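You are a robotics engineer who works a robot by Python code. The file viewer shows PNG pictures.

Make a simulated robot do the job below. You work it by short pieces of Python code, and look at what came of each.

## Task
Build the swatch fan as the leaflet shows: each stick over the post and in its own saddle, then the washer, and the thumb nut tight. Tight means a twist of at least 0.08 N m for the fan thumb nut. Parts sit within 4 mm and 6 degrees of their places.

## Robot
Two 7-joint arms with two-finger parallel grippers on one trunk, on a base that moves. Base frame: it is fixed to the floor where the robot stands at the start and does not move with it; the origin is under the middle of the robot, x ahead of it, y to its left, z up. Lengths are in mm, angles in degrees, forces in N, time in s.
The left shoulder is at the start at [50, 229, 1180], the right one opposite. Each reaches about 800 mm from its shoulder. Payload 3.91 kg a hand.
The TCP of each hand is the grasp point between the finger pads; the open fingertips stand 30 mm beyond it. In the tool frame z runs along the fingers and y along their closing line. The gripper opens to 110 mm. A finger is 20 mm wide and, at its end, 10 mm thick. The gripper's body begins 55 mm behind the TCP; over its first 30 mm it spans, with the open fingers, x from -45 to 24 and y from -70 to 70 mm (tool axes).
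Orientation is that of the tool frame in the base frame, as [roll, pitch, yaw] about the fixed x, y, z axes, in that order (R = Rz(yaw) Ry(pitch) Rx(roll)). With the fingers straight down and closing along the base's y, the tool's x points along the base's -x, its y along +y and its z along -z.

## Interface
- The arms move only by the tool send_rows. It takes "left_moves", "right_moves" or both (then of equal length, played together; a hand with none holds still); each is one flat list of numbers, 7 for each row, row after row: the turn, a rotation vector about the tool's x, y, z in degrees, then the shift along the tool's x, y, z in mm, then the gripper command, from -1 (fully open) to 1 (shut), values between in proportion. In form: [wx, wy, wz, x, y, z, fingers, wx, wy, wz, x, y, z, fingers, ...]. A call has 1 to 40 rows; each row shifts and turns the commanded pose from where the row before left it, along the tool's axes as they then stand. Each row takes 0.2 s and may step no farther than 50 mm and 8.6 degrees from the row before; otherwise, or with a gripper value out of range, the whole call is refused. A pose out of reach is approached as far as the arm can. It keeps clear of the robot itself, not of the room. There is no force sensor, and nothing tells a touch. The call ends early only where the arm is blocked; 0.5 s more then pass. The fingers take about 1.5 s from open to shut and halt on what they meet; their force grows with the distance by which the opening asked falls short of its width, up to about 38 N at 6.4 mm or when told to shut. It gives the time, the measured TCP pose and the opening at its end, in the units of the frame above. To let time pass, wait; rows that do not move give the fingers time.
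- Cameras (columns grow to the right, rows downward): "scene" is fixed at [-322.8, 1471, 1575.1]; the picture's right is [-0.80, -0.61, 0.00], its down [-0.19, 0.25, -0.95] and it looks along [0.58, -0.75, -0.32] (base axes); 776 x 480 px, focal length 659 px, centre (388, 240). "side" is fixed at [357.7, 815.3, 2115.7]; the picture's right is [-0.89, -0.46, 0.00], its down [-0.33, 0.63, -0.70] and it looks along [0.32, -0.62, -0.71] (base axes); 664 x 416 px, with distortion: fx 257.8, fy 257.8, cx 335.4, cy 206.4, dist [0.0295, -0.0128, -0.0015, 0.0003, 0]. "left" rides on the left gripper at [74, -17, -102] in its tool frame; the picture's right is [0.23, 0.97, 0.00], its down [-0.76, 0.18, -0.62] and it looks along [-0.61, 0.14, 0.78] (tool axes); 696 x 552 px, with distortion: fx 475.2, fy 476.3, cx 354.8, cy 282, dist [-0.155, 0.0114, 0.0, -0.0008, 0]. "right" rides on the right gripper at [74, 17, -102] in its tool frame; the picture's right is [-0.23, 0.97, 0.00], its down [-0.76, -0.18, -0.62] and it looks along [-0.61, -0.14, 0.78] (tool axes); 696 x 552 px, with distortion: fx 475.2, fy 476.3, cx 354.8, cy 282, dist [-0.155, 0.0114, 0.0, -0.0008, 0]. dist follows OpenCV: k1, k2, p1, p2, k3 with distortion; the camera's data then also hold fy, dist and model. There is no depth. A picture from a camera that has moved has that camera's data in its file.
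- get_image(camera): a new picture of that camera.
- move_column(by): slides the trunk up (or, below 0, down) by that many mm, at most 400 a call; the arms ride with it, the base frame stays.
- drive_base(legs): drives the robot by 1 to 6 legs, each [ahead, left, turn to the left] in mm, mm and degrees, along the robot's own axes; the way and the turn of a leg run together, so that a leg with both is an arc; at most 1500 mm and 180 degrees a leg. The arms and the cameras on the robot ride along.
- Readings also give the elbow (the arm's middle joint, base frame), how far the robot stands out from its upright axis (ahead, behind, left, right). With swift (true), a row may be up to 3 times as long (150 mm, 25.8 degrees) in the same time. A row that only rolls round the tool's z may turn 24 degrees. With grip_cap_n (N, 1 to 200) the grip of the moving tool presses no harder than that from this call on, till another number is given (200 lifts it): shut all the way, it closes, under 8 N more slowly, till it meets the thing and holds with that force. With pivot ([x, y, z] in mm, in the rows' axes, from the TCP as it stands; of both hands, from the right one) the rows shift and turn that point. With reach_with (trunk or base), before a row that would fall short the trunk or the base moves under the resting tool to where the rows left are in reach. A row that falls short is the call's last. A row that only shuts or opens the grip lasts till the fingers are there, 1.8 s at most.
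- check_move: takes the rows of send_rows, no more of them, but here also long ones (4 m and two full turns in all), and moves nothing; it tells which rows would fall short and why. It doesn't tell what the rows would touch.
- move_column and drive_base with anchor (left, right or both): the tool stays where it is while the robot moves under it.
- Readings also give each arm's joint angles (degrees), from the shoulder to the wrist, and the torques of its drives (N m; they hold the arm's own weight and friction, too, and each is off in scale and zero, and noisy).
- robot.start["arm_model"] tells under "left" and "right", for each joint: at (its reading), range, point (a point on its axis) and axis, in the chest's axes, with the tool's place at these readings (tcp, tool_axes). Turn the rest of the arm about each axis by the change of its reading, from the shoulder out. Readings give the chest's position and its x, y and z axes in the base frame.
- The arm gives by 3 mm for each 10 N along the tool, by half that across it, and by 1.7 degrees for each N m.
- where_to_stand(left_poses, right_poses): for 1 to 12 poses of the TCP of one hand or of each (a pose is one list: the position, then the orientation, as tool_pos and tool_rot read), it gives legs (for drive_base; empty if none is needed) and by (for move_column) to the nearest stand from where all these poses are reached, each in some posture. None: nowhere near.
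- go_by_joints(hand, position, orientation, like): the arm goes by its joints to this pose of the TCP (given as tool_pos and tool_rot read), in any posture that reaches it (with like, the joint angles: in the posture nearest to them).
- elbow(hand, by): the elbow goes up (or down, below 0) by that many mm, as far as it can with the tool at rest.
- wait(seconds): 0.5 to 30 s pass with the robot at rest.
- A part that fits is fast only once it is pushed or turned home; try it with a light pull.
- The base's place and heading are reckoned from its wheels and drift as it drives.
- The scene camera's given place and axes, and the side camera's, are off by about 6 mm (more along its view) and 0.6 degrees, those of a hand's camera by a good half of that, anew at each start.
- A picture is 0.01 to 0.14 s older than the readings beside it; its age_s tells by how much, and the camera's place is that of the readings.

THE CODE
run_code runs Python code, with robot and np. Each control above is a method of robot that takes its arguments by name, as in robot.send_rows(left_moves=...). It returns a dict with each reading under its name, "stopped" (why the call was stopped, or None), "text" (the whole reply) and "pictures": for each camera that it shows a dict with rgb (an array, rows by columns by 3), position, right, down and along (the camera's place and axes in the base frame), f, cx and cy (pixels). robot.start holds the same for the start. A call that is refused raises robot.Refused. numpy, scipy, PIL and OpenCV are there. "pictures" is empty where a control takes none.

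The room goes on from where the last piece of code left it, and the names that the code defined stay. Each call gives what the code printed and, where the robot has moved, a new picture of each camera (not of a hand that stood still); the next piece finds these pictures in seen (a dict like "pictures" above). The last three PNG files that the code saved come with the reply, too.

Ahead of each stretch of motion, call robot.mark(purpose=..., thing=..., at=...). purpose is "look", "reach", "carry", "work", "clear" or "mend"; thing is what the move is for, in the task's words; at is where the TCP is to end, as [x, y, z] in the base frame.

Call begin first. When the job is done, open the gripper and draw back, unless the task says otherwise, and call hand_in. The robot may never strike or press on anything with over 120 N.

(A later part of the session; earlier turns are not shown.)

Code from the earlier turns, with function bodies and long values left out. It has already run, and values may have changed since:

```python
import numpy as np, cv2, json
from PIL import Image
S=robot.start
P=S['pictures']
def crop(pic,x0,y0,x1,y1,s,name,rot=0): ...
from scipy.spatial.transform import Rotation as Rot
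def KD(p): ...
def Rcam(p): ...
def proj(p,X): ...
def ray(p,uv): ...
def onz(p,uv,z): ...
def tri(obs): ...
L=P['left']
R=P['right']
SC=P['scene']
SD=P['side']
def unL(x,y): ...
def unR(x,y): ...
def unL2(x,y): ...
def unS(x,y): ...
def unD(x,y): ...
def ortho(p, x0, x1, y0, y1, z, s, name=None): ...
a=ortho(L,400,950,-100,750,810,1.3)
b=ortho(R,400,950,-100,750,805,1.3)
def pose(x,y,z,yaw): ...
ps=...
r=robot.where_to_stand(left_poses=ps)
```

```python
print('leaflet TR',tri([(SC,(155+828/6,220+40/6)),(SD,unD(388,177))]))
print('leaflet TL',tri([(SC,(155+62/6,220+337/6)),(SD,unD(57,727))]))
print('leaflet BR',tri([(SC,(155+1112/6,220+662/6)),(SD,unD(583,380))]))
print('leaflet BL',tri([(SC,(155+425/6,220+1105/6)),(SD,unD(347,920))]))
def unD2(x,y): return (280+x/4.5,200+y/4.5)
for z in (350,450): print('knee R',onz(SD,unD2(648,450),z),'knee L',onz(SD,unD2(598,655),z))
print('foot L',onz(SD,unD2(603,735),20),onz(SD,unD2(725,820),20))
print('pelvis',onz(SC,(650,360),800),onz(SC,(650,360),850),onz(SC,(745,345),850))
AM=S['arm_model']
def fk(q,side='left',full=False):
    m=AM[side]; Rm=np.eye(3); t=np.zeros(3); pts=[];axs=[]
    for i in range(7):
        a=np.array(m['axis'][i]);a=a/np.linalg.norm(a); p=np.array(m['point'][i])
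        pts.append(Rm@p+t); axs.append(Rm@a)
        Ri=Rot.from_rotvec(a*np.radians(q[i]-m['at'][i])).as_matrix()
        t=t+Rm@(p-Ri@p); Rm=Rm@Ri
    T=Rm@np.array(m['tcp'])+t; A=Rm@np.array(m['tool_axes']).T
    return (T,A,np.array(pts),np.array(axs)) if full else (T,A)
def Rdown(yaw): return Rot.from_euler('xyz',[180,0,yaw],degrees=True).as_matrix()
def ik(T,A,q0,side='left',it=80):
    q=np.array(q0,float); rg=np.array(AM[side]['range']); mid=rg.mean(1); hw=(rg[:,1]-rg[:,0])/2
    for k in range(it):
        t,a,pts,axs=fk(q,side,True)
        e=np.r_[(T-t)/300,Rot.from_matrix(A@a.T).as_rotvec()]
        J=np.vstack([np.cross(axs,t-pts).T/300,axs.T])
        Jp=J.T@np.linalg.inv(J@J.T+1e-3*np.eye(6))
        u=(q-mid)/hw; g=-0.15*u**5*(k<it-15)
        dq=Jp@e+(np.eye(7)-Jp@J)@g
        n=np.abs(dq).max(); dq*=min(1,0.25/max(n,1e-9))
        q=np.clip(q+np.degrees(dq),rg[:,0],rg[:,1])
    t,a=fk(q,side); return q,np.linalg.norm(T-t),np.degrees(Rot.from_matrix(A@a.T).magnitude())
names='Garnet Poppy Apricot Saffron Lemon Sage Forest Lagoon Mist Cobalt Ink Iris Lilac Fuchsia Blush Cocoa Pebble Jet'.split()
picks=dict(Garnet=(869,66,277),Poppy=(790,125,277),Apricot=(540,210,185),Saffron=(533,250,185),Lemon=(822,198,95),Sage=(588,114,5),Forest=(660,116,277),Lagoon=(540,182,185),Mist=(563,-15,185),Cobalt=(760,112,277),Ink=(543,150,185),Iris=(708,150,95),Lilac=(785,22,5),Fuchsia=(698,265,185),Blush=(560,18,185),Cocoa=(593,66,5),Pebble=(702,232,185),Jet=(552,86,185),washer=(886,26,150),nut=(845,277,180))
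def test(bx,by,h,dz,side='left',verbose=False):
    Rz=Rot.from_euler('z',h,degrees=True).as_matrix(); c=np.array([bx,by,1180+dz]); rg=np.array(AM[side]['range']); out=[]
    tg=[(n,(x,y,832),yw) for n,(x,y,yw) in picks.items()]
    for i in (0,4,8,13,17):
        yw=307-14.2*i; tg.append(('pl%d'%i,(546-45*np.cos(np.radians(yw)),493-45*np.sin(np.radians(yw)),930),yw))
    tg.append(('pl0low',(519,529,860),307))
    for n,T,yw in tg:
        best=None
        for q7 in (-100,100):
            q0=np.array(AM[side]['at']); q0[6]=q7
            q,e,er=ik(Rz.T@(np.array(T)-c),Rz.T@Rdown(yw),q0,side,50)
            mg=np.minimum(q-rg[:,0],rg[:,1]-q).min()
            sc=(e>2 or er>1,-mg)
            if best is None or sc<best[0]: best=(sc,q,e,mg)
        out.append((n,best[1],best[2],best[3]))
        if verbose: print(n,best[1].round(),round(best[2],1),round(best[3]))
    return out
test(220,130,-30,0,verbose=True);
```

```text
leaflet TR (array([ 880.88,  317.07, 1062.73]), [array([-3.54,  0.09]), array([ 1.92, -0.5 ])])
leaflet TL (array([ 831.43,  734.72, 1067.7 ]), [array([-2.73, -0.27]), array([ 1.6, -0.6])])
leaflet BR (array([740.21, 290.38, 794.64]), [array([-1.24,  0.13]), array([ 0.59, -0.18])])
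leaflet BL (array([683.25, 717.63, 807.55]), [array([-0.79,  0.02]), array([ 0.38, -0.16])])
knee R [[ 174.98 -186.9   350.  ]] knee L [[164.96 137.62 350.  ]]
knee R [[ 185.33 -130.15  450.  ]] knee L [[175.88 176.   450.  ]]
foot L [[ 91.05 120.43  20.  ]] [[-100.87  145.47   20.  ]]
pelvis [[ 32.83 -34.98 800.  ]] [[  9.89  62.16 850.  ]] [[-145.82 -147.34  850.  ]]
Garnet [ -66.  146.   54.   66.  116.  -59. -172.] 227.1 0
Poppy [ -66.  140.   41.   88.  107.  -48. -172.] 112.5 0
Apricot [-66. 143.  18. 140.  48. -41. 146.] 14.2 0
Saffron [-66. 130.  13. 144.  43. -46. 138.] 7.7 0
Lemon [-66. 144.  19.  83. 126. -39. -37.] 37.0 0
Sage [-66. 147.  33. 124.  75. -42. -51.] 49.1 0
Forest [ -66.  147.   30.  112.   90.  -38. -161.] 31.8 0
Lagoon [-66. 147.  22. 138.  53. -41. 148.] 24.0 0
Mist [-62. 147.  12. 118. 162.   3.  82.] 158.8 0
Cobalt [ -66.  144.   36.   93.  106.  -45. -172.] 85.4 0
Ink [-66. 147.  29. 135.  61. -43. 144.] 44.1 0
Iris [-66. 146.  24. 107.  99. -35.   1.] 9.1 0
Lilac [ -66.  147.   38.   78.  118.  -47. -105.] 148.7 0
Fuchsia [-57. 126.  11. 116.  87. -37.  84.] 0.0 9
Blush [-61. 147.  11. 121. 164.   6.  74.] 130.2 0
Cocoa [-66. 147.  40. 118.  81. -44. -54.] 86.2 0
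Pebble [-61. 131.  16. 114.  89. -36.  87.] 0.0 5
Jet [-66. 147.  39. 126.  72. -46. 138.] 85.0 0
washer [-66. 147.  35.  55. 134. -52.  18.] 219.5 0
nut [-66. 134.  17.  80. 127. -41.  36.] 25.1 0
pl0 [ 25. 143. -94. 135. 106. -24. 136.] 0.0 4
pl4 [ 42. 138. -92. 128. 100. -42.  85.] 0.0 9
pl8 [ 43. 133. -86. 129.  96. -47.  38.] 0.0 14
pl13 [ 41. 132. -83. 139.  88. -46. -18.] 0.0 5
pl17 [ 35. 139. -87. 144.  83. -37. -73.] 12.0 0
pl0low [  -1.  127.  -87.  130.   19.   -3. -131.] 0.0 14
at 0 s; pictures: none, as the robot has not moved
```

```python
QN={'left':np.array([80,40,-70,100,90,-80,0.]),'right':np.array([80,40,-70,100,-90,80,0.])}
print(fk(QN['left']),fk(QN['right']))
def test(bx,by,h,dz,side='left',verbose=False):
    Rz=Rot.from_euler('z',h,degrees=True).as_matrix(); c=np.array([bx,by,1180+dz]); rg=np.array(AM[side]['range']); out=[]
    tg=[(n,(x,y,832),yw) for n,(x,y,yw) in picks.items()]
    for i in (0,4,8,13,17):
        yw=307-14.2*i; tg.append(('pl%d'%i,(546-45*np.cos(np.radians(yw)),493-45*np.sin(np.radians(yw)),930),yw))
    tg.append(('pl0low',(519,529,860),307))
    for n,T,yw in tg:
        best=None
        for q7 in (-100,100):
            q0=QN[side].copy(); q0[6]=q7
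            q,e,er=ik(Rz.T@(np.array(T)-c),Rz.T@Rdown(yw),q0,side,40)
            mg=np.minimum(q-rg[:,0],rg[:,1]-q).min()
            sc=(e>2 or er>1,-mg)
            if best is None or sc<best[0]: best=(sc,q,e,mg)
        out.append((n,best[1],best[2],best[3]))
        if verbose: print(n,best[1].round(),round(best[2],1),round(best[3]))
    return out
import time; t=time.time()
test(230,110,-25,-50,verbose=True); print(time.time()-t)
```

```text
(array([ 494.99,  101.76, -134.97]), array([[-0.5 ,  0.86,  0.14],
       [ 0.76,  0.51, -0.4 ],
       [-0.42, -0.09, -0.91]])) (array([ 494.93,  101.83, -134.97]), array([[ 0.5 , -0.86,  0.14],
       [-0.76, -0.51, -0.4 ],
       [ 0.42,  0.09, -0.91]]))
Garnet [ 74.  27. -78.  56.  76. -85. 150.] 0.0 22
Poppy [ 67.  45. -77.  89.  74. -87. 164.] 0.0 8
Apricot [  94.   65. -127.  144.   62.  -70. -172.] 15.0 0
Saffron [  75.   82. -110.  144.   55.  -74. -172.] 46.6 0
Lemon [ 71.  54. -82.  86.  80. -82. -28.] 0.0 33
Sage [ 71.  48. -93. 128.  69. -85. -69.] 0.0 16
Forest [  79.   50.  -98.  116.   76.  -79. -170.] 0.0 2
Lagoon [ 61.  61. -90. 143.  62. -86. 113.] 0.0 1
Mist [ 75.  22. -95. 110.  73. -85. 120.] 0.0 30
Cobalt [ 65.  45. -75.  95.  73. -88. 170.] 0.0 2
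Ink [ 65.  54. -92. 139.  64. -87. 117.] 0.0 5
Iris [ 70.  55. -86. 110.  75. -82.  -4.] 0.0 33
Lilac [  76.   29.  -88.   75.   79.  -83. -103.] 0.0 32
Fuchsia [ 61.  76. -80. 119.  76. -78.  73.] 0.0 25
Blush [ 74.  28. -95. 117.  72. -86. 121.] 0.0 27
Cocoa [ 74.  39. -94. 121.  72. -84. -67.] 0.0 23
Pebble [ 64.  70. -81. 117.  75. -80.  77.] 0.0 27
Jet [ 71.  40. -94. 129.  68. -87. 120.] 0.0 15
washer [ 77.  16. -82.  37.  79. -83.  17.] 0.0 32
nut [ 69.  62. -79.  82.  81. -81.  45.] 0.0 34
pl0 [  81.  147.  -91.  134.   91.  -81. -172.] 3.0 0
pl4 [ 67. 139. -86. 128.  97. -70.  83.] 0.0 8
pl8 [ 66. 132. -82. 129.  96. -72.  35.] 0.0 15
pl13 [ 66. 132. -81. 138.  94. -72. -25.] 0.0 6
pl17 [ 67. 141. -84. 144.  93. -70. -84.] 8.7 0
pl0low [ 51. 138. -99. 132.  89. -44. 144.] 0.0 9
1.5930395126342773
at 0 s; pictures: none, as the robot has not moved
```

```python
tg=[(n,np.array((x,y,832.)),yw) for n,(x,y,yw) in picks.items()]
for i in (0,4,8,13,17):
    yw=307-14.2*i; tg.append(('pl%d'%i,np.array((546-45*np.cos(np.radians(yw)),493-45*np.sin(np.radians(yw)),930)),yw))
W=np.array([t[1]+[0,0,190] for t in tg])
for sz in (1280,1230,1180,1130):
    best=[]
    for sx in range(250,480,10):
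        for sy in range(-100,400,10):
            d=np.linalg.norm(W-[sx,sy,sz],axis=1)
            best.append((min(d.min()-225,600-d.max()),sx,sy,d.min().round(),d.max().round()))
    best.sort(reverse=True); print(sz,best[:6])
```

```text
1280 [(np.float64(64.61602564140935), 420, 80, np.float64(290.0), np.float64(535.0)), (np.float64(63.51514466855633), 420, 90, np.float64(290.0), np.float64(536.0)), (np.float64(62.230532662926294), 420, 100, np.float64(290.0), np.float64(538.0)), (np.float64(61.57285286642207), 430, 60, np.float64(287.0), np.float64(535.0)), (np.float64(61.448238328013645), 420, 70, np.float64(290.0), np.float64(539.0)), (np.float64(61.18834459525658), 430, 50, np.float64(288.0), np.float64(539.0))]
1230 [(np.float64(46.153093288643845), 380, 60, np.float64(271.0), np.float64(554.0)), (np.float64(45.37751385793899), 380, 70, np.float64(270.0), np.float64(550.0)), (np.float64(44.970368744423524), 380, 80, np.float64(270.0), np.float64(550.0)), (np.float64(44.93332510084781), 380, 90, np.float64(270.0), np.float64(551.0)), (np.float64(43.94795035471083), 380, 100, np.float64(269.0), np.float64(552.0)), (np.float64(42.62660555333434), 390, 40, np.float64(268.0), np.float64(554.0))]
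1180 [(np.float64(32.97442738444329), 350, 50, np.float64(259.0), np.float64(567.0)), (np.float64(32.76733695330756), 350, 60, np.float64(258.0), np.float64(563.0)), (np.float64(31.951357264366266), 350, 70, np.float64(257.0), np.float64(561.0)), (np.float64(31.52290346088006), 350, 80, np.float64(257.0), np.float64(561.0)), (np.float64(31.483917624477954), 350, 90, np.float64(256.0), np.float64(562.0)), (np.float64(29.898254694830825), 340, 70, np.float64(265.0), np.float64(570.0))]
1130 [(np.float64(24.487474635501485), 330, 50, np.float64(249.0), np.float64(573.0)), (np.float64(23.241817589220858), 330, 60, np.float64(248.0), np.float64(569.0)), (np.float64(22.888225730924773), 330, 40, np.float64(251.0), np.float64(577.0)), (np.float64(22.39442192579847), 330, 70, np.float64(247.0), np.float64(568.0)), (np.float64(22.110737251504247), 320, 70, np.float64(256.0), np.float64(578.0)), (np.float64(21.94938752708012), 330, 80, np.float64(247.0), np.float64(569.0))]
at 0 s; pictures: none, as the robot has not moved
```

```python
o=test(285,-60,0,0,verbose=True)
robot.mark(purpose='reach',thing='swatch sticks on the tray',at=[678,345,1095])
r=robot.drive_base(legs=[[285,-60,0]]); print(r['text'])
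```

```text
Garnet [ 70.  15. -81.  52.  72. -81. 134.] 0.0 34
Poppy [ 64.  35. -80.  83.  70. -82. 144.] 0.0 28
Apricot [ 48.  75. -86. 137.  56. -74.  71.] 0.0 7
Saffron [ 46.  84. -84. 136.  58. -68.  63.] 0.0 8
Lemon [ 69.  39. -85.  73.  76. -78. -50.] 0.0 37
Sage [ 61.  52. -93. 128.  59. -81. -96.] 0.0 16
Forest [ 52.  46. -75. 114.  61. -88. 162.] 0.0 10
Lagoon [ 50.  69. -88. 137.  54. -77.  77.] 0.0 7
Mist [  65.   25. -100.  122.   60.  -86.  105.] 0.0 22
Cobalt [ 62.  37. -79.  91.  68. -84. 150.] 0.0 22
Ink [ 53.  62. -90. 137.  54. -81.  83.] 0.0 7
Iris [ 66.  48. -88. 104.  70. -78. -27.] 0.0 37
Lilac [  71.   21.  -91.   78.   74.  -79. -116.] 0.0 36
Fuchsia [ 60.  64. -82. 104.  73. -75.  46.] 0.0 40
Blush [ 64.  32. -99. 126.  58. -86. 102.] 0.0 18
Cocoa [ 64.  42. -96. 125.  61. -82. -89.] 0.0 19
Pebble [ 62.  60. -84. 105.  72. -76.  51.] 0.0 39
Jet [ 59.  47. -95. 133.  55. -85.  93.] 0.0 11
washer [ 72.   4. -85.  37.  76. -78.   4.] 0.0 27
nut [ 68.  41. -81.  61.  78. -77.  20.] 0.0 38
pl0 [ 57. 113. -81. 104.  97. -66. 117.] 0.0 34
pl4 [ 58. 105. -78.  97.  96. -71.  62.] 0.0 42
pl8 [ 58. 101. -75. 100.  93. -73.  12.] 0.0 42
pl13 [ 58. 105. -76. 112.  91. -71. -50.] 0.0 32
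pl17 [  57.  113.  -80.  118.   92.  -67. -108.] 0.0 26
pl0low [ 50. 107. -87. 100.  96. -54. 118.] 0.0 40
clock: 6.0
left_tool_pos: [588.6, 363.2, 1094.6]
left_tool_rot: [180.0, 0.0, 179.9]
left_width: 109.7
left_joint angles: [-15.4, 118.2, 15.9, 105.8, 115.9, -81.6, 21.6]
left_joint torques: [7.74, 9.04, 4.96, -1.54, 0.01, 0.27, 0.0]
left_elbow: [304.0, 457.2, 1318.7]
right_tool_pos: [548.5, -34.2, 1082.2]
right_tool_rot: [179.9, 0.0, 179.8]
right_width: 110.0
right_joint angles: [98.2, 14.9, -81.3, 107.1, -79.2, 97.9, -86.4]
right_joint torques: [12.5, 0.24, 6.44, -0.86, 0.06, -0.05, 0.02]
right_elbow: [544.5, -330.3, 1226.6]
trunk travel left (down, up): [-400.0, 103.0]
robot x, y, heading: [195.4, -41.9, -0.1]
stands out: [437.0, 295.0, 570.0, 343.0]
chest position: [197.7, -42.3, 1180.8]
chest axes: [[1.0, -0.0015, 0.0], [0.0015, 1.0, 0.0], [0.0, 0.0, 1.0]]
stopped in leg 1: the robot was blocked (the scanner: something stands in the base's way); the commanded pose is now the measured one
at 6 s; pictures: scene, right, left, side
```

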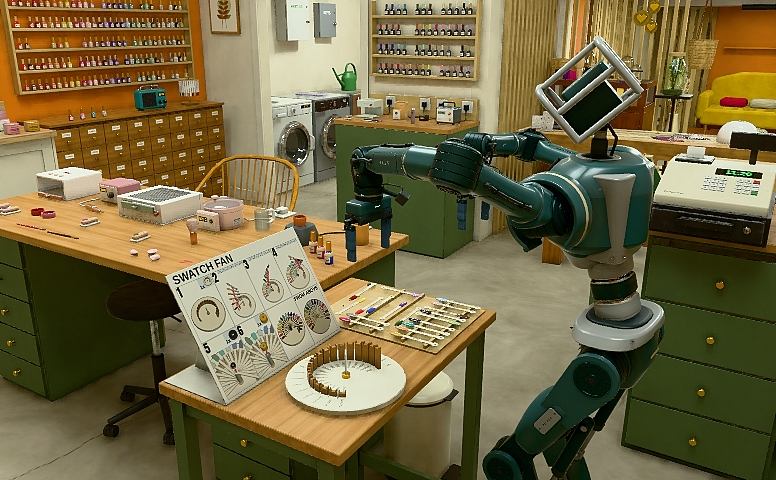

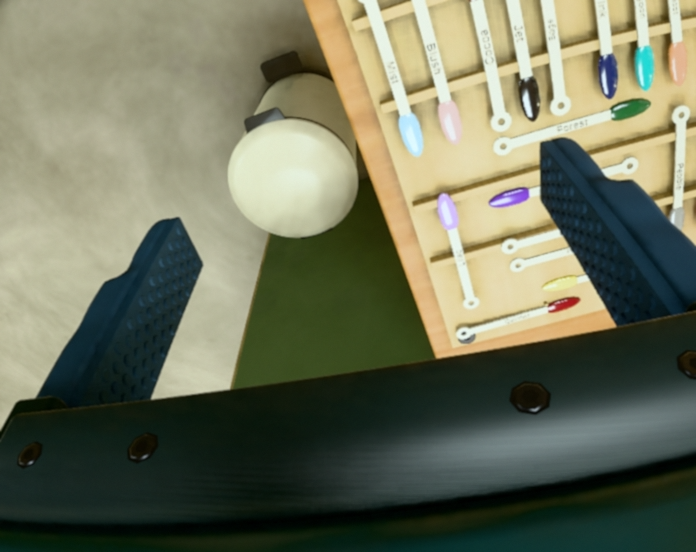

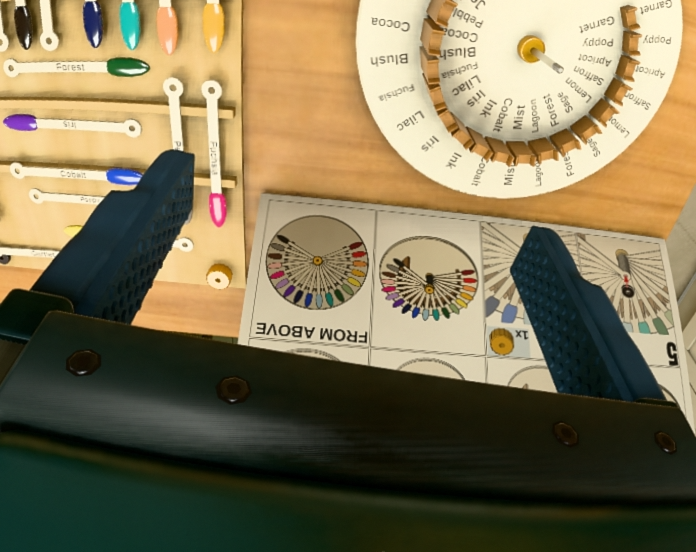

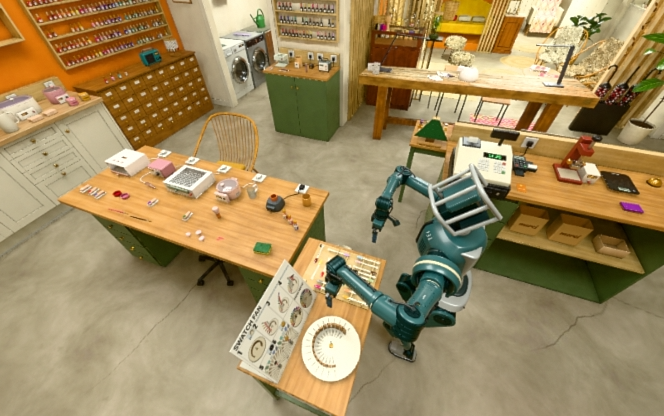

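```python
L1=seen['left'];R1=seen['right'];r1=r
crop(R1,430,260,610,370,7,'a.png',180)
crop(L1,240,190,690,400,3,'b.png',180)
crop(L1,0,0,260,320,4,'c.png',180)
```

```text
at 6 s; pictures: a.png, b.png, c.png
```

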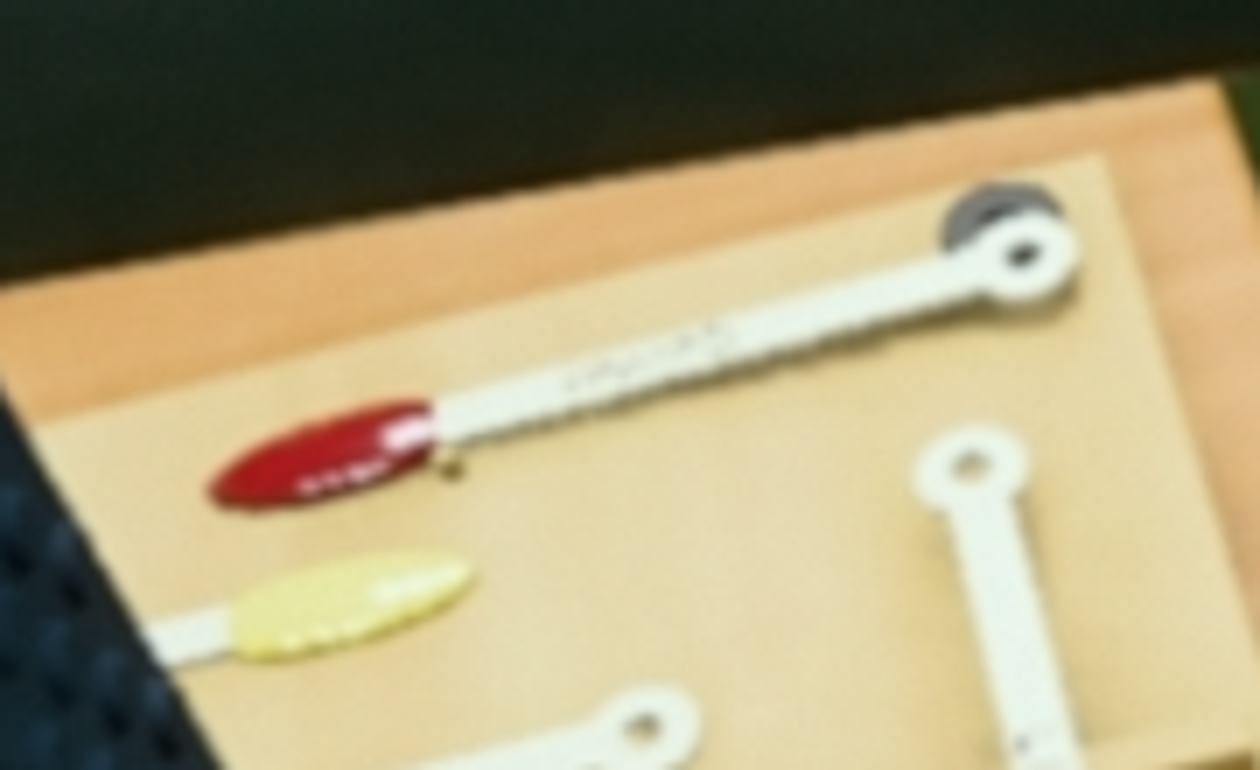

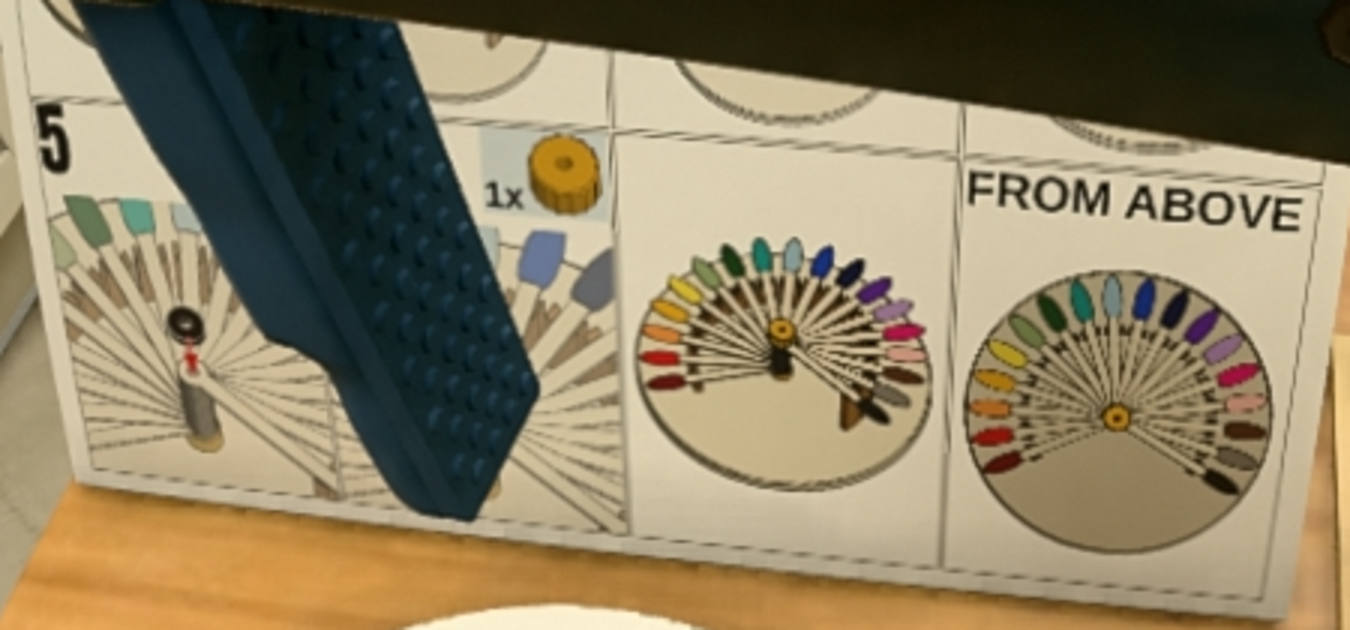

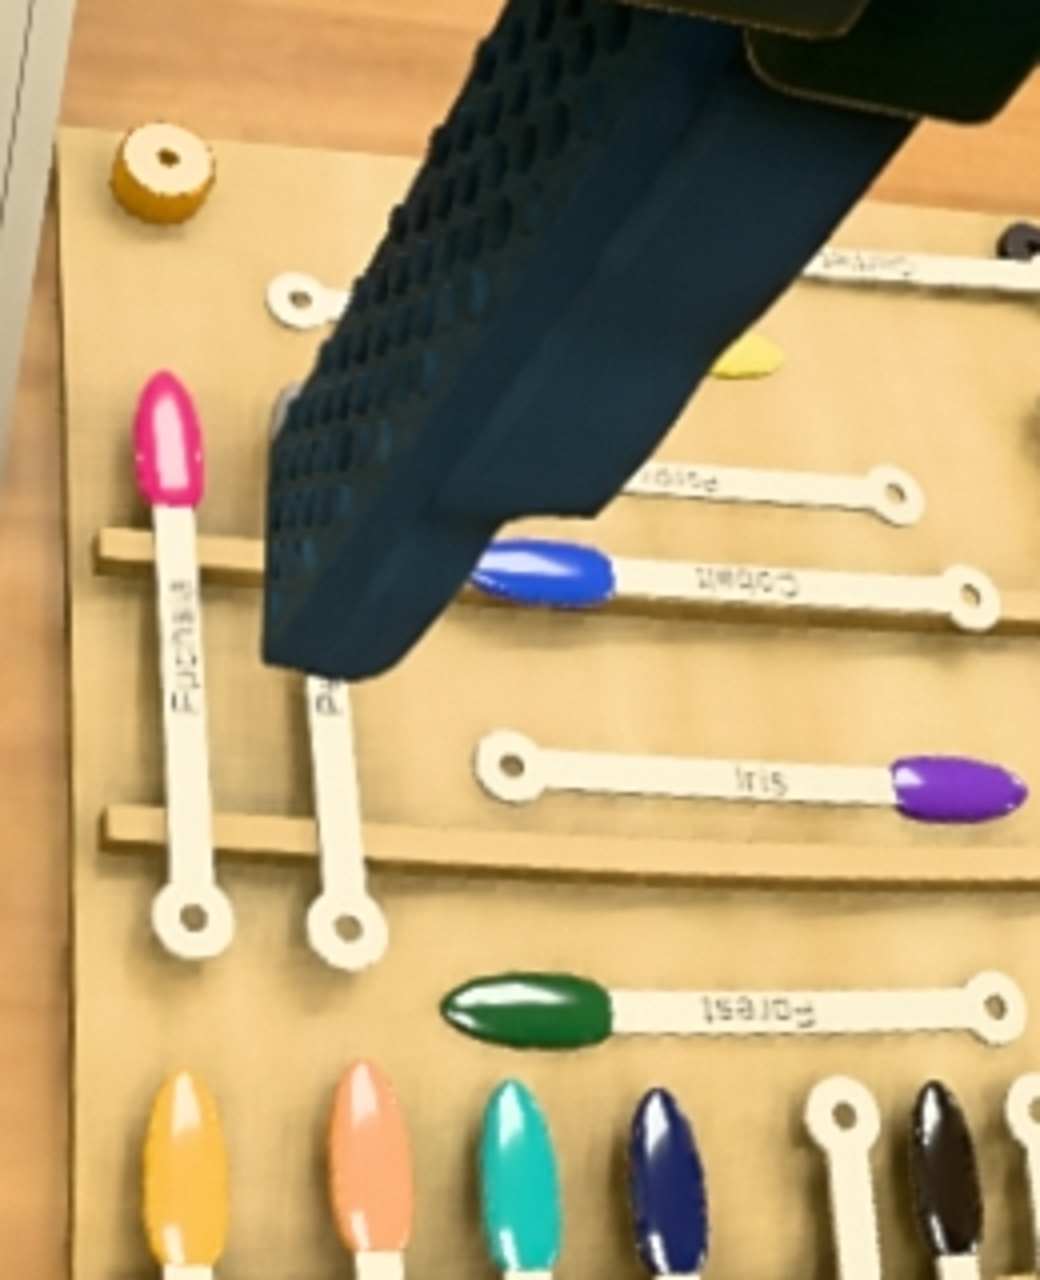

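```python
def uR1(x,y): return (610-x/7-.5,370-y/7-.5)
def uL1(x,y): return (260-x/4-.5,320-y/4-.5)
for z in (800,806):
    print(z,'washer',onz(R1,uR1(1000,228),z),'garnet hole',onz(R1,uR1(1021,254),z),'tip',onz(R1,uR1(210,490),z),'nut',onz(L1,uL1(168,157),z+14))
print('poppy hole',tri([(R1,uR1(643,726)),(L1,uL1(895,493))]))
print('lemon tip',tri([(R1,uR1(475,570)),(L1,uL1(784,357))]))
print('forest hole',tri([(R1,(502.5,146.3)),(L1,uL1(995,1007))]), tri([(L,unL2(859,431)),(L1,uL1(995,1007))]),tri([(R,unR(761,167)),(R1,(502.5,146.3))]))
picks['washer']=(880,22,150); picks['Garnet']=(866,66,277)
for st in [(188,-42,-22,0),(188,-42,-26,0),(188,-42,-30,0),(185,-75,-22,0)]:
    o=test(*st); print(st,[(n,round(e),round(mg)) for n,q,e,mg in o if mg<18 or e>1], [ (n,q.round()) for n,q,e,mg in o if n in('washer','pl0','pl17')])
```

```text
800 washer [[878.53  19.57 800.  ]] garnet hole [[871.7   16.66 800.  ]] tip [[851.79 148.42 800.  ]] nut [[844.17 277.83 814.  ]]
806 washer [[872.21  18.98 806.  ]] garnet hole [[865.48  16.12 806.  ]] tip [[845.88 145.81 806.  ]] nut [[839.04 278.94 820.  ]]
poppy hole (array([791.01,  80.14, 797.9 ]), [array([0.03, 0.38]), array([ 0.11, -0.37])])
lemon tip (array([827.93, 105.95, 797.36]), [array([0.04, 0.46]), array([ 0.14, -0.45])])
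forest hole (array([658.55,  70.91, 797.76]), [array([0.08, 1.62]), array([ 0.38, -1.53])]) (array([657.14,  77.54, 805.67]), [array([-1.32,  0.03]), array([1.6 , 0.13])]) (array([653.54,  69.46, 805.39]), [array([-0.27, -0.05]), array([0.36, 0.05])])
(188, -42, -22, 0) [('Apricot', 0, 10), ('Saffron', 0, 12), ('Forest', 0, 9), ('Lagoon', 0, 9), ('Ink', 0, 10), ('Jet', 0, 13), ('pl17', 0, 17)] [('washer', array([ 70.,  24., -74.,  33.,  74., -79.,  -0.])), ('pl0', array([ 62., 129., -96.,  98., 105., -61., 113.])), ('pl17', array([  61.,  130.,  -93.,  113.,   98.,  -60., -112.]))]
(188, -42, -26, 0) [('Apricot', 0, 9), ('Saffron', 0, 10), ('Sage', 0, 15), ('Forest', 0, 8), ('Lagoon', 0, 7), ('Ink', 0, 7), ('Blush', 0, 16), ('Jet', 0, 10), ('pl0', 0, 13), ('pl17', 0, 12)] [('washer', array([ 70.,  34., -79.,  43.,  79., -77.,   5.])), ('pl0', array([  64.,  134., -100.,   97.,  106.,  -60.,  110.])), ('pl17', array([  62.,  135.,  -97.,  113.,   99.,  -59., -115.]))]
(188, -42, -30, 0) [('Apricot', 0, 7), ('Saffron', 0, 9), ('Sage', 0, 13), ('Forest', 0, 6), ('Lagoon', 0, 6), ('Mist', 0, 17), ('Ink', 0, 5), ('Blush', 0, 13), ('Cocoa', 0, 15), ('Jet', 0, 8), ('pl0', 0, 8), ('pl4', 0, 15), ('pl8', 0, 18), ('pl13', 0, 14), ('pl17', 0, 6), ('pl0low', 0, 16)] [('washer', array([ 68.,  42., -79.,  51.,  80., -77.,   8.])), ('pl0', array([  65.,  139., -104.,   96.,  108.,  -59.,  107.])), ('pl17', array([  62.,  141., -100.,  112.,  101.,  -57., -118.]))]
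(185, -75, -22, 0) [('Apricot', 0, 13), ('Saffron', 0, 15), ('Forest', 0, 14), ('Lagoon', 0, 11), ('Ink', 0, 10), ('Blush', 0, 17), ('Jet', 0, 12)] [('washer', array([ 69.,  29., -74.,  36.,  75., -79.,  -2.])), ('pl0', array([ 65., 127., -97.,  90., 107., -63., 107.])), ('pl17', array([  64.,  129.,  -94.,  106.,  100.,  -62., -118.]))]
at 6 s; pictures: none, as the robot has not moved
```

```python
robot.mark(purpose='reach',thing='swatch sticks on the tray',at=[708,171,1095])
r=robot.drive_base(legs=[[-6,-7,-23]]); print(r['text']); r2=r
```

```text
clock: 7.7
left_tool_pos: [708.3, 177.3, 1095.0]
left_tool_rot: [179.9, 0.0, 157.4]
left_width: 109.7
left_joint angles: [-15.4, 118.2, 15.9, 105.8, 115.9, -81.6, 21.6]
left_joint torques: [8.14, 8.5, 4.88, -1.71, 0.0, 0.27, -0.01]
left_elbow: [482.2, 374.0, 1320.8]
right_tool_pos: [517.9, -175.5, 1081.9]
right_tool_rot: [-180.0, 0.1, 157.2]
right_width: 110.0
right_joint angles: [98.1, 14.9, -81.3, 107.1, -79.2, 97.9, -86.4]
right_joint torques: [12.99, -0.04, 6.23, -1.16, 0.1, 0.06, 0.01]
right_elbow: [402.3, -449.6, 1223.3]
trunk travel left (down, up): [-400.0, 103.0]
robot x, y, heading: [192.5, -48.4, -22.6]
stands out: [438.0, 295.0, 571.0, 343.0]
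chest position: [190.3, -46.1, 1178.8]
chest axes: [[0.9227, -0.3855, -0.0001], [0.3855, 0.9227, -0.0005], [0.0003, 0.0005, 1.0]]
at 8 s; pictures: scene, right, left, side
```

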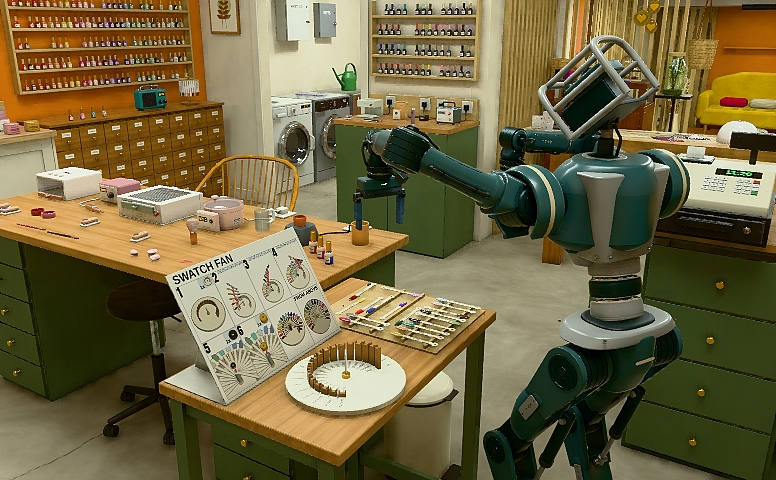

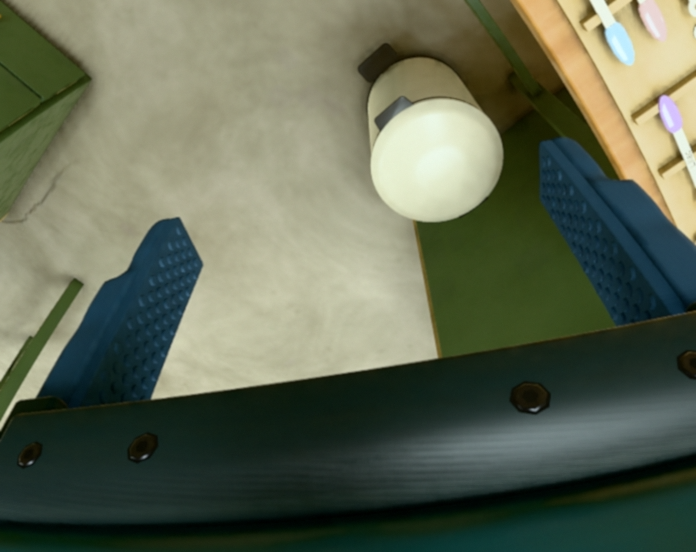

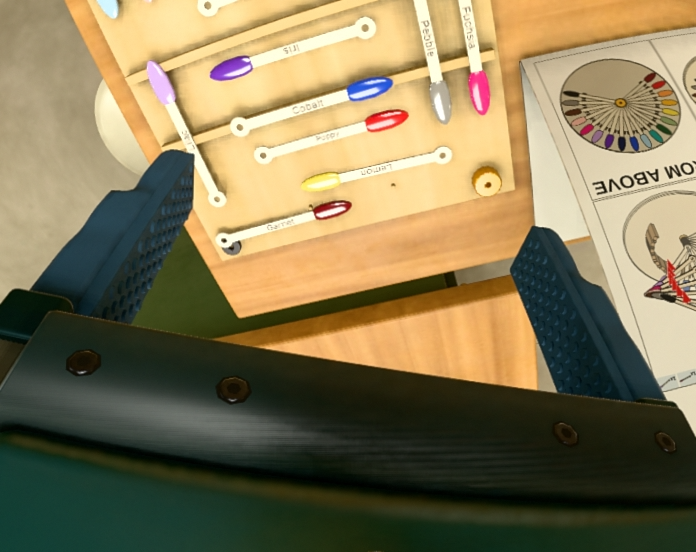

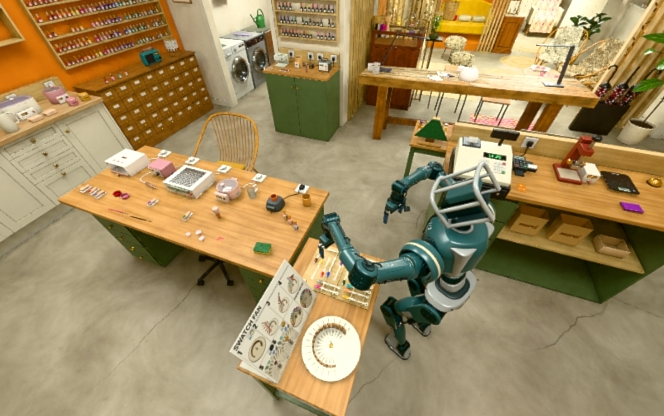

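```python
L2=seen['left']
crop(L2,190,60,520,280,4,'a.png',180)
a=ortho(L2,640,920,-40,320,803,3); Image.fromarray(a).save('b.png')
crop(L2,205,185,365,270,8,'c.png',180)
print({k:v for k,v in L2.items() if k!='rgb'})
g=robot.get_image(camera='left'); print(g['text']); print({k:v for k,v in g['pictures']['left'].items() if k!='rgb'})
```

```text
{'position': array([ 633.3,  191.5, 1198.8]), 'right': array([0.17, 0.99, 0.  ]), 'down': array([ 0.77, -0.13,  0.62]), 'along': array([ 0.61, -0.1 , -0.78]), 'f': 475.2, 'cx': 354.8, 'cy': 282.0, 'fy': 476.3, 'dist': array([-0.15,  0.01,  0.  , -0.  ,  0.  ]), 'model': 'radial', 'age_s': 0.026}
taken
{'position': array([ 633.3,  191.5, 1198.8]), 'right': array([0.17, 0.99, 0.  ]), 'down': array([ 0.77, -0.13,  0.62]), 'along': array([ 0.61, -0.1 , -0.78]), 'f': 475.2, 'cx': 354.8, 'cy': 282.0, 'fy': 476.3, 'dist': array([-0.15,  0.01,  0.  , -0.  ,  0.  ]), 'model': 'radial', 'age_s': 0.026}
at 8 s; pictures: a.png, b.png, c.png
```

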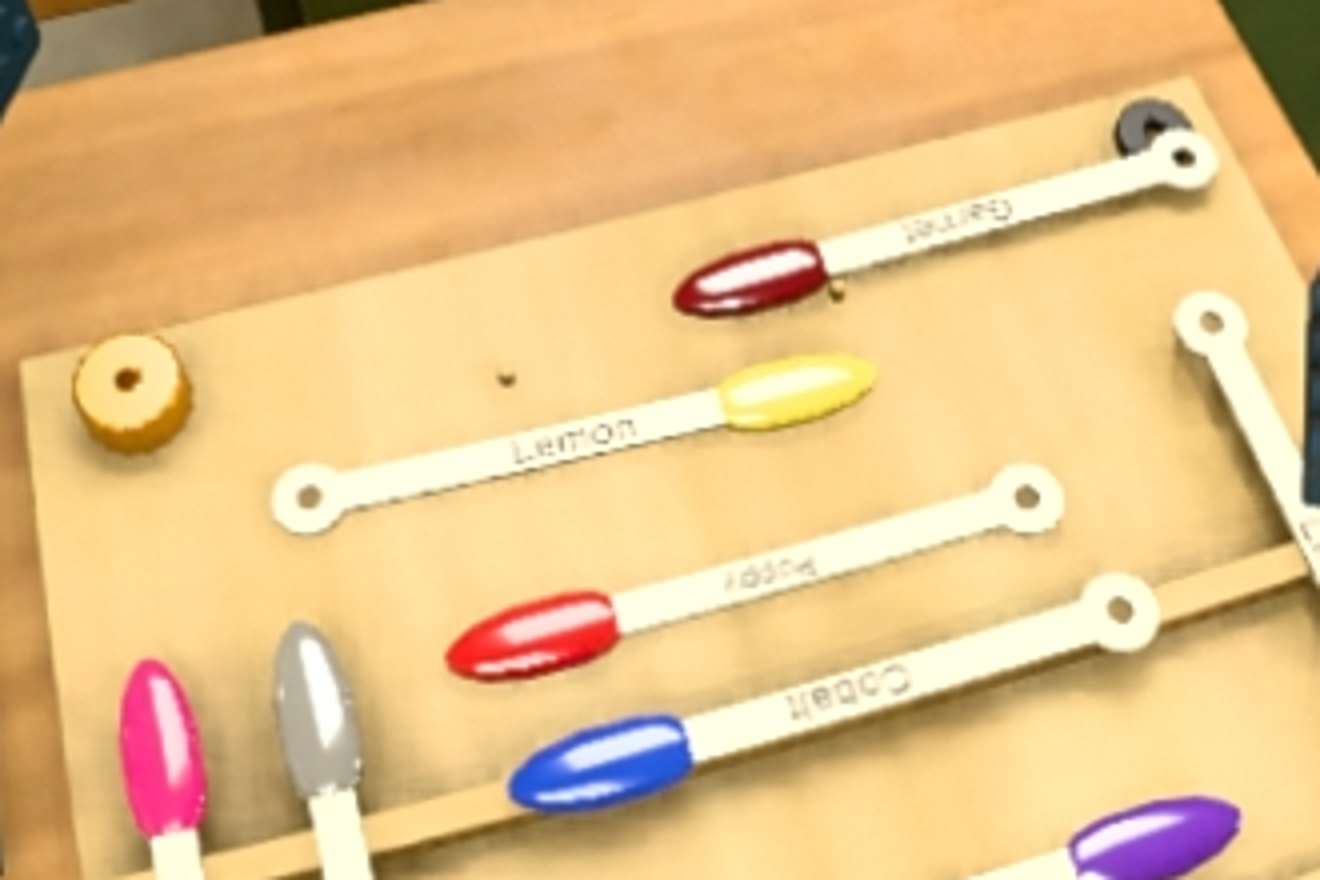

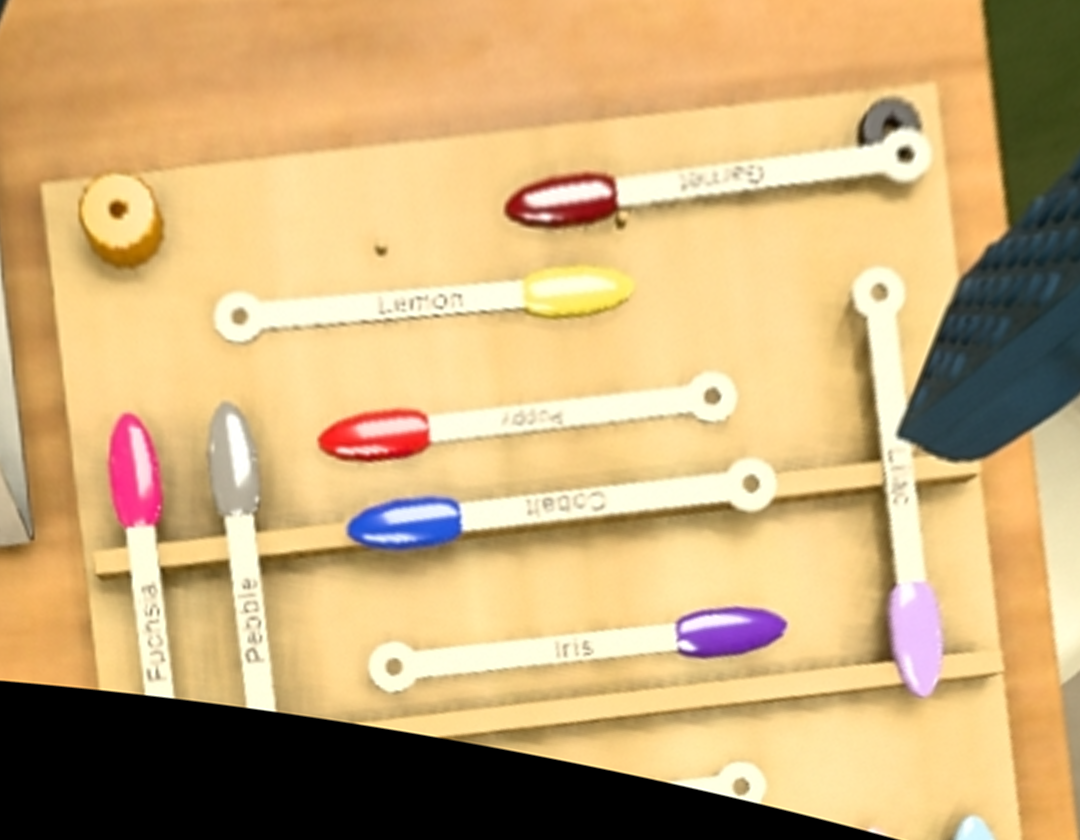

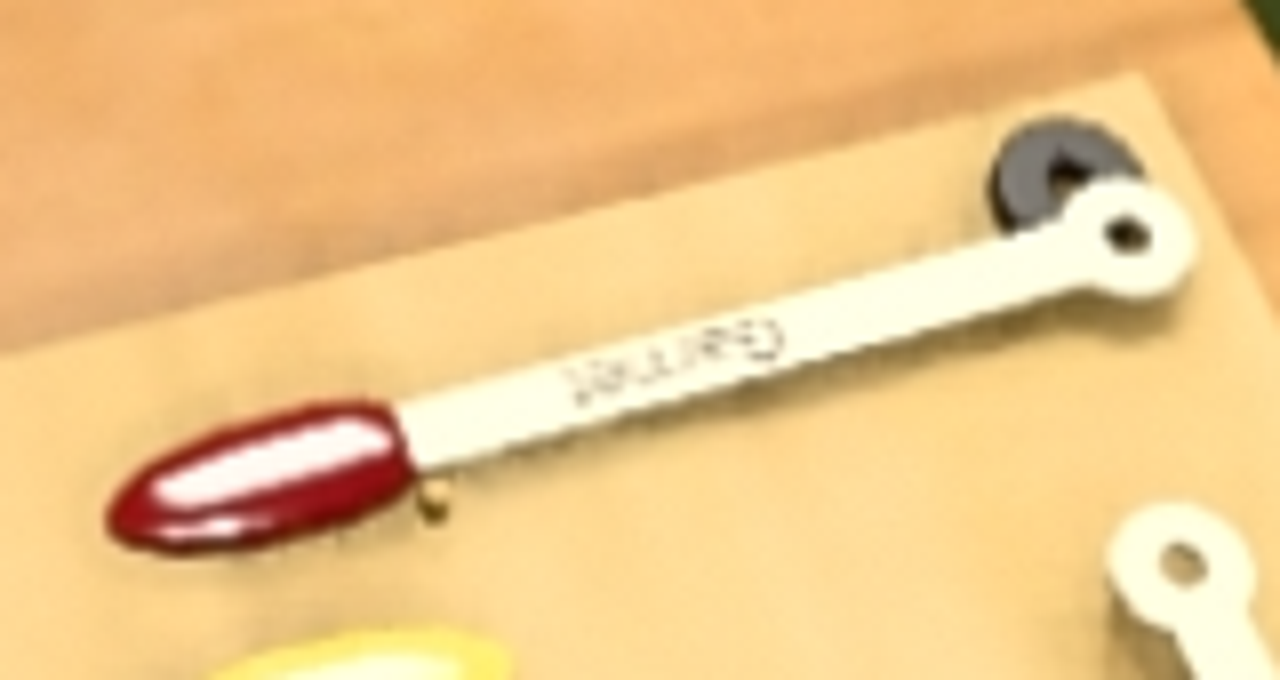

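```python
def Rv(v): return Rot.from_euler('xyz',[180+v[5],v[4],v[3]],degrees=True).as_matrix()
def vec6(v):
    v=list(v); return np.array(v+[0]*(6-len(v)),float)
def path(pts,blend=30,vmax=45,wmax=8.0,acc=14,vend=None):
    # pts: list of [x,y,z,yaw,pitch,roll]; corners are rounded; gives the poses of the rows
    pts=[vec6(p) for p in pts]; wv=np.array([1,1,1]+[vmax/wmax]*3)
    def d(a,b): e=(b-a)*wv; return max(np.linalg.norm(e[:3]),np.linalg.norm(e[3:]))
    dense=[pts[0]]
    for i in range(1,len(pts)-1):
        a,b,c=pts[i-1],pts[i],pts[i+1]; bl=blend[i-1] if hasattr(blend,'__len__') else blend
        fa=min(0.5,bl/max(np.linalg.norm((b-a)[:3]),1e-6)); fc=min(0.5,bl/max(np.linalg.norm((c-b)[:3]),1e-6))
        p0=b+(a-b)*fa; p2=b+(c-b)*fc
        for t in np.linspace(0,1,21): dense.append((1-t)**2*p0+2*t*(1-t)*b+t*t*p2)
    dense.append(pts[-1]); dense=np.array(dense)
    s=np.r_[0,np.cumsum([d(dense[i],dense[i+1])+1e-9 for i in range(len(dense)-1)])]; Ltot=s[-1]
    ve=vend or acc
    n=1
    while True:
        k=np.arange(n); v=np.minimum(np.minimum(acc*(k+1),ve*(n-k)),vmax)
        if v.sum()>=Ltot: break
        n+=1
    ss=np.cumsum(v)/v.sum()*Ltot
    return [np.array([np.interp(x,s,dense[:,j]) for j in range(6)]) for x in ss]
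def gcmd(w): return 1-2*w/110.
def mkrows(c0,poses,gs):
    out=[];p=c0
    if not hasattr(gs,'__len__'): gs=[gs]*len(poses)
    for q,g in zip(poses,gs):
        A=Rv(p);B=Rv(q)
        out+=list(np.degrees(Rot.from_matrix(A.T@B).as_rotvec()))+list(A.T@(q[:3]-p[:3]))+[g]; p=q
    return [float(x) for x in out]
cur=vec6([708.3,177.3,1095,157.4])
ps=path([cur,[862,61,940,278.7]])
c=robot.check_move(left_moves=mkrows(cur,ps,gcmd(30))); print(len(ps),c['text'])
BX,BY,BH=191,-47,-22.7
def myik(v,q0=None):
    v=vec6(v); Rz=Rot.from_euler('z',BH,degrees=True).as_matrix()
    if q0 is None: q0=QN['left'].copy(); q0[6]=np.clip(v[3]-150,-150,150)
    return ik(Rz.T@(v[:3]-[BX,BY,1180]),Rz.T@Rv(v),q0)
print(myik([862,61,940,278.7]),myik([862,61,830,278.7]))
```

```text
18 left hand would fall short: row 17, 18 (row 17: joint 1, 2 at its end (1 is at the shoulder); short by 8.0 mm and 3.0 degrees; another posture of the arm reaches the last pose; with reach_with the robot looks for a place from which the rows are in reach)
(array([ 80.83,  43.67, -82.7 ,  61.27,  83.74, -87.64, 138.7 ]), np.float64(2.898457019905882e-13), np.float64(2.7186816453045974e-14)) (array([ 65.6 ,  37.84, -72.78,  51.88,  73.84, -79.65, 134.01]), np.float64(4.43961293735052e-13), np.float64(2.755115415031894e-14))
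at 8 s; pictures: scene, side
```

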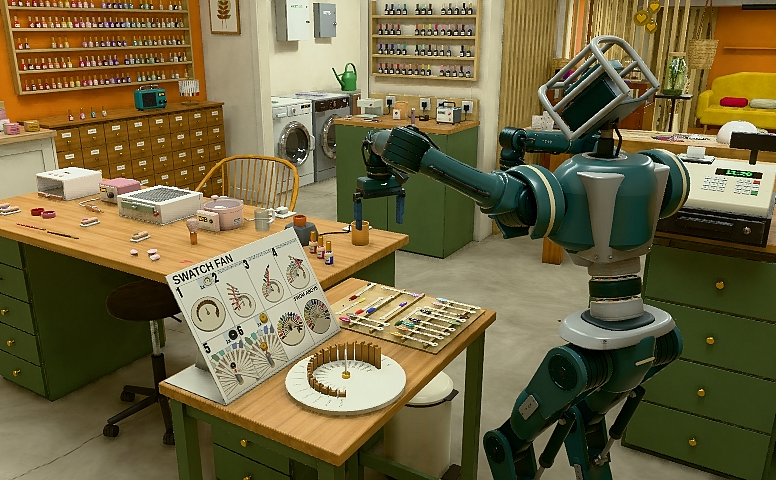

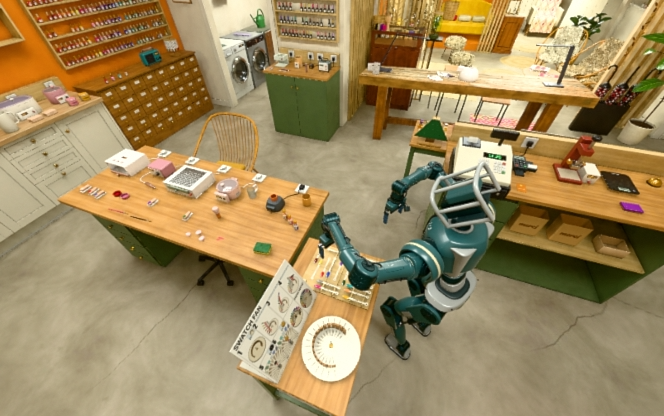

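```python
Rzb=Rot.from_euler('z',BH,degrees=True).as_matrix()
def wfk(q):
    t,a,pts,axs=fk(q,'left',True); c=np.array([BX,BY,1180])
    return Rzb@t+c,Rzb@a,pts@Rzb.T+c
q0=np.array(r2['left_joint angles']); q1=myik([862,61,950,278.7])[0]
for s in np.linspace(0,1,11):
    t,a,pts=wfk(q0+(q1-q0)*s); print(round(s,1),t.round(),a[:,2].round(2),'elbow',pts[3].round(),'wrist',pts[5].round())
```

```text
0.0 [ 710.  177. 1096.] [ 0. -0. -1.] elbow [ 484.  372. 1321.] wrist [ 710.  177. 1286.]
0.1 [ 726.  227. 1086.] [ 0.03 -0.07 -1.  ] elbow [ 465.  400. 1289.] wrist [ 720.  241. 1275.]
0.2 [ 735.  264. 1061.] [ 0.03 -0.15 -0.99] elbow [ 456.  418. 1251.] wrist [ 729.  292. 1249.]
0.3 [ 743.  282. 1026.] [ 0.02 -0.21 -0.98] elbow [ 456.  425. 1211.] wrist [ 739.  322. 1212.]
0.4 [752. 279. 988.] [-0.   -0.27 -0.96] elbow [ 466.  422. 1172.] wrist [ 753.  331. 1171.]
0.5 [764. 258. 952.] [-0.04 -0.31 -0.95] elbow [ 486.  408. 1140.] wrist [ 772.  317. 1133.]
0.6 [779. 223. 925.] [-0.08 -0.32 -0.94] elbow [ 512.  385. 1117.] wrist [ 795.  284. 1104.]
0.7 [796. 181. 909.] [-0.11 -0.29 -0.95] elbow [ 542.  355. 1105.] wrist [ 818.  236. 1090.]
0.8 [816. 136. 907.] [-0.12 -0.22 -0.97] elbow [ 572.  319. 1107.] wrist [ 838.  179. 1091.]
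0.9 [837.  95. 921.] [-0.08 -0.13 -0.99] elbow [ 600.  280. 1123.] wrist [ 853.  119. 1108.]
1.0 [862.  61. 950.] [ 0.  0. -1.] elbow [ 620.  239. 1151.] wrist [ 862.   61. 1140.]
at 8 s; pictures: none, as the robot has not moved
```

```python
q1=myik([860,61,965,278.7])[0]
robot.mark(purpose='reach',thing='Garnet stick',at=[862,61,832])
r=robot.go_by_joints(hand='left',position=[860,61,965],orientation=[180,0,278.7-360],like=[float(x) for x in q1]); print(r['text'])
cur=vec6([860,61,965,278.7])
LOG=[]
def snap(tag,r):
    p=robot.get_image(camera='left')['pictures']['left']
    LOG.append(dict(tag=tag,cmd=cur.copy(),pos=np.array(r['left_tool_pos']),rot=np.array(r['left_tool_rot']),q=np.array(r['left_joint angles']),tq=np.array(r['left_joint torques']),chest=np.array(r['chest position']),w=r['left_width'],pic=p))
    return p
p=snap('above garnet',r)
```

```text
clock: 11.5
left_tool_pos: [859.5, 60.7, 965.7]
left_tool_rot: [-179.9, -0.2, -81.4]
left_width: 109.7
left_joint angles: [81.6, 44.0, -79.5, 62.3, 82.6, -91.1, 139.0]
left_joint torques: [14.71, 1.59, 5.09, 1.94, 0.01, 0.26, -0.01]
left_elbow: [616.6, 242.5, 1147.8]
right_tool_pos: [515.8, -175.8, 1081.3]
right_tool_rot: [-180.0, 0.1, 157.2]
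right_width: 110.0
right_joint angles: [98.0, 14.9, -81.5, 107.2, -79.4, 97.7, -86.4]
right_joint torques: [12.27, 0.73, 6.4, -0.81, 0.07, -0.02, 0.01]
right_elbow: [403.5, -450.7, 1226.8]
trunk travel left (down, up): [-400.0, 103.0]
robot x, y, heading: [192.4, -48.5, -22.6]
stands out: [655.0, 295.0, 493.0, 343.0]
chest position: [188.1, -47.3, 1182.5]
chest axes: [[0.9225, -0.3859, 0.0], [0.3859, 0.9225, 0.0], [0.0, 0.0, 1.0]]
at 12 s; pictures: scene, left, side
```

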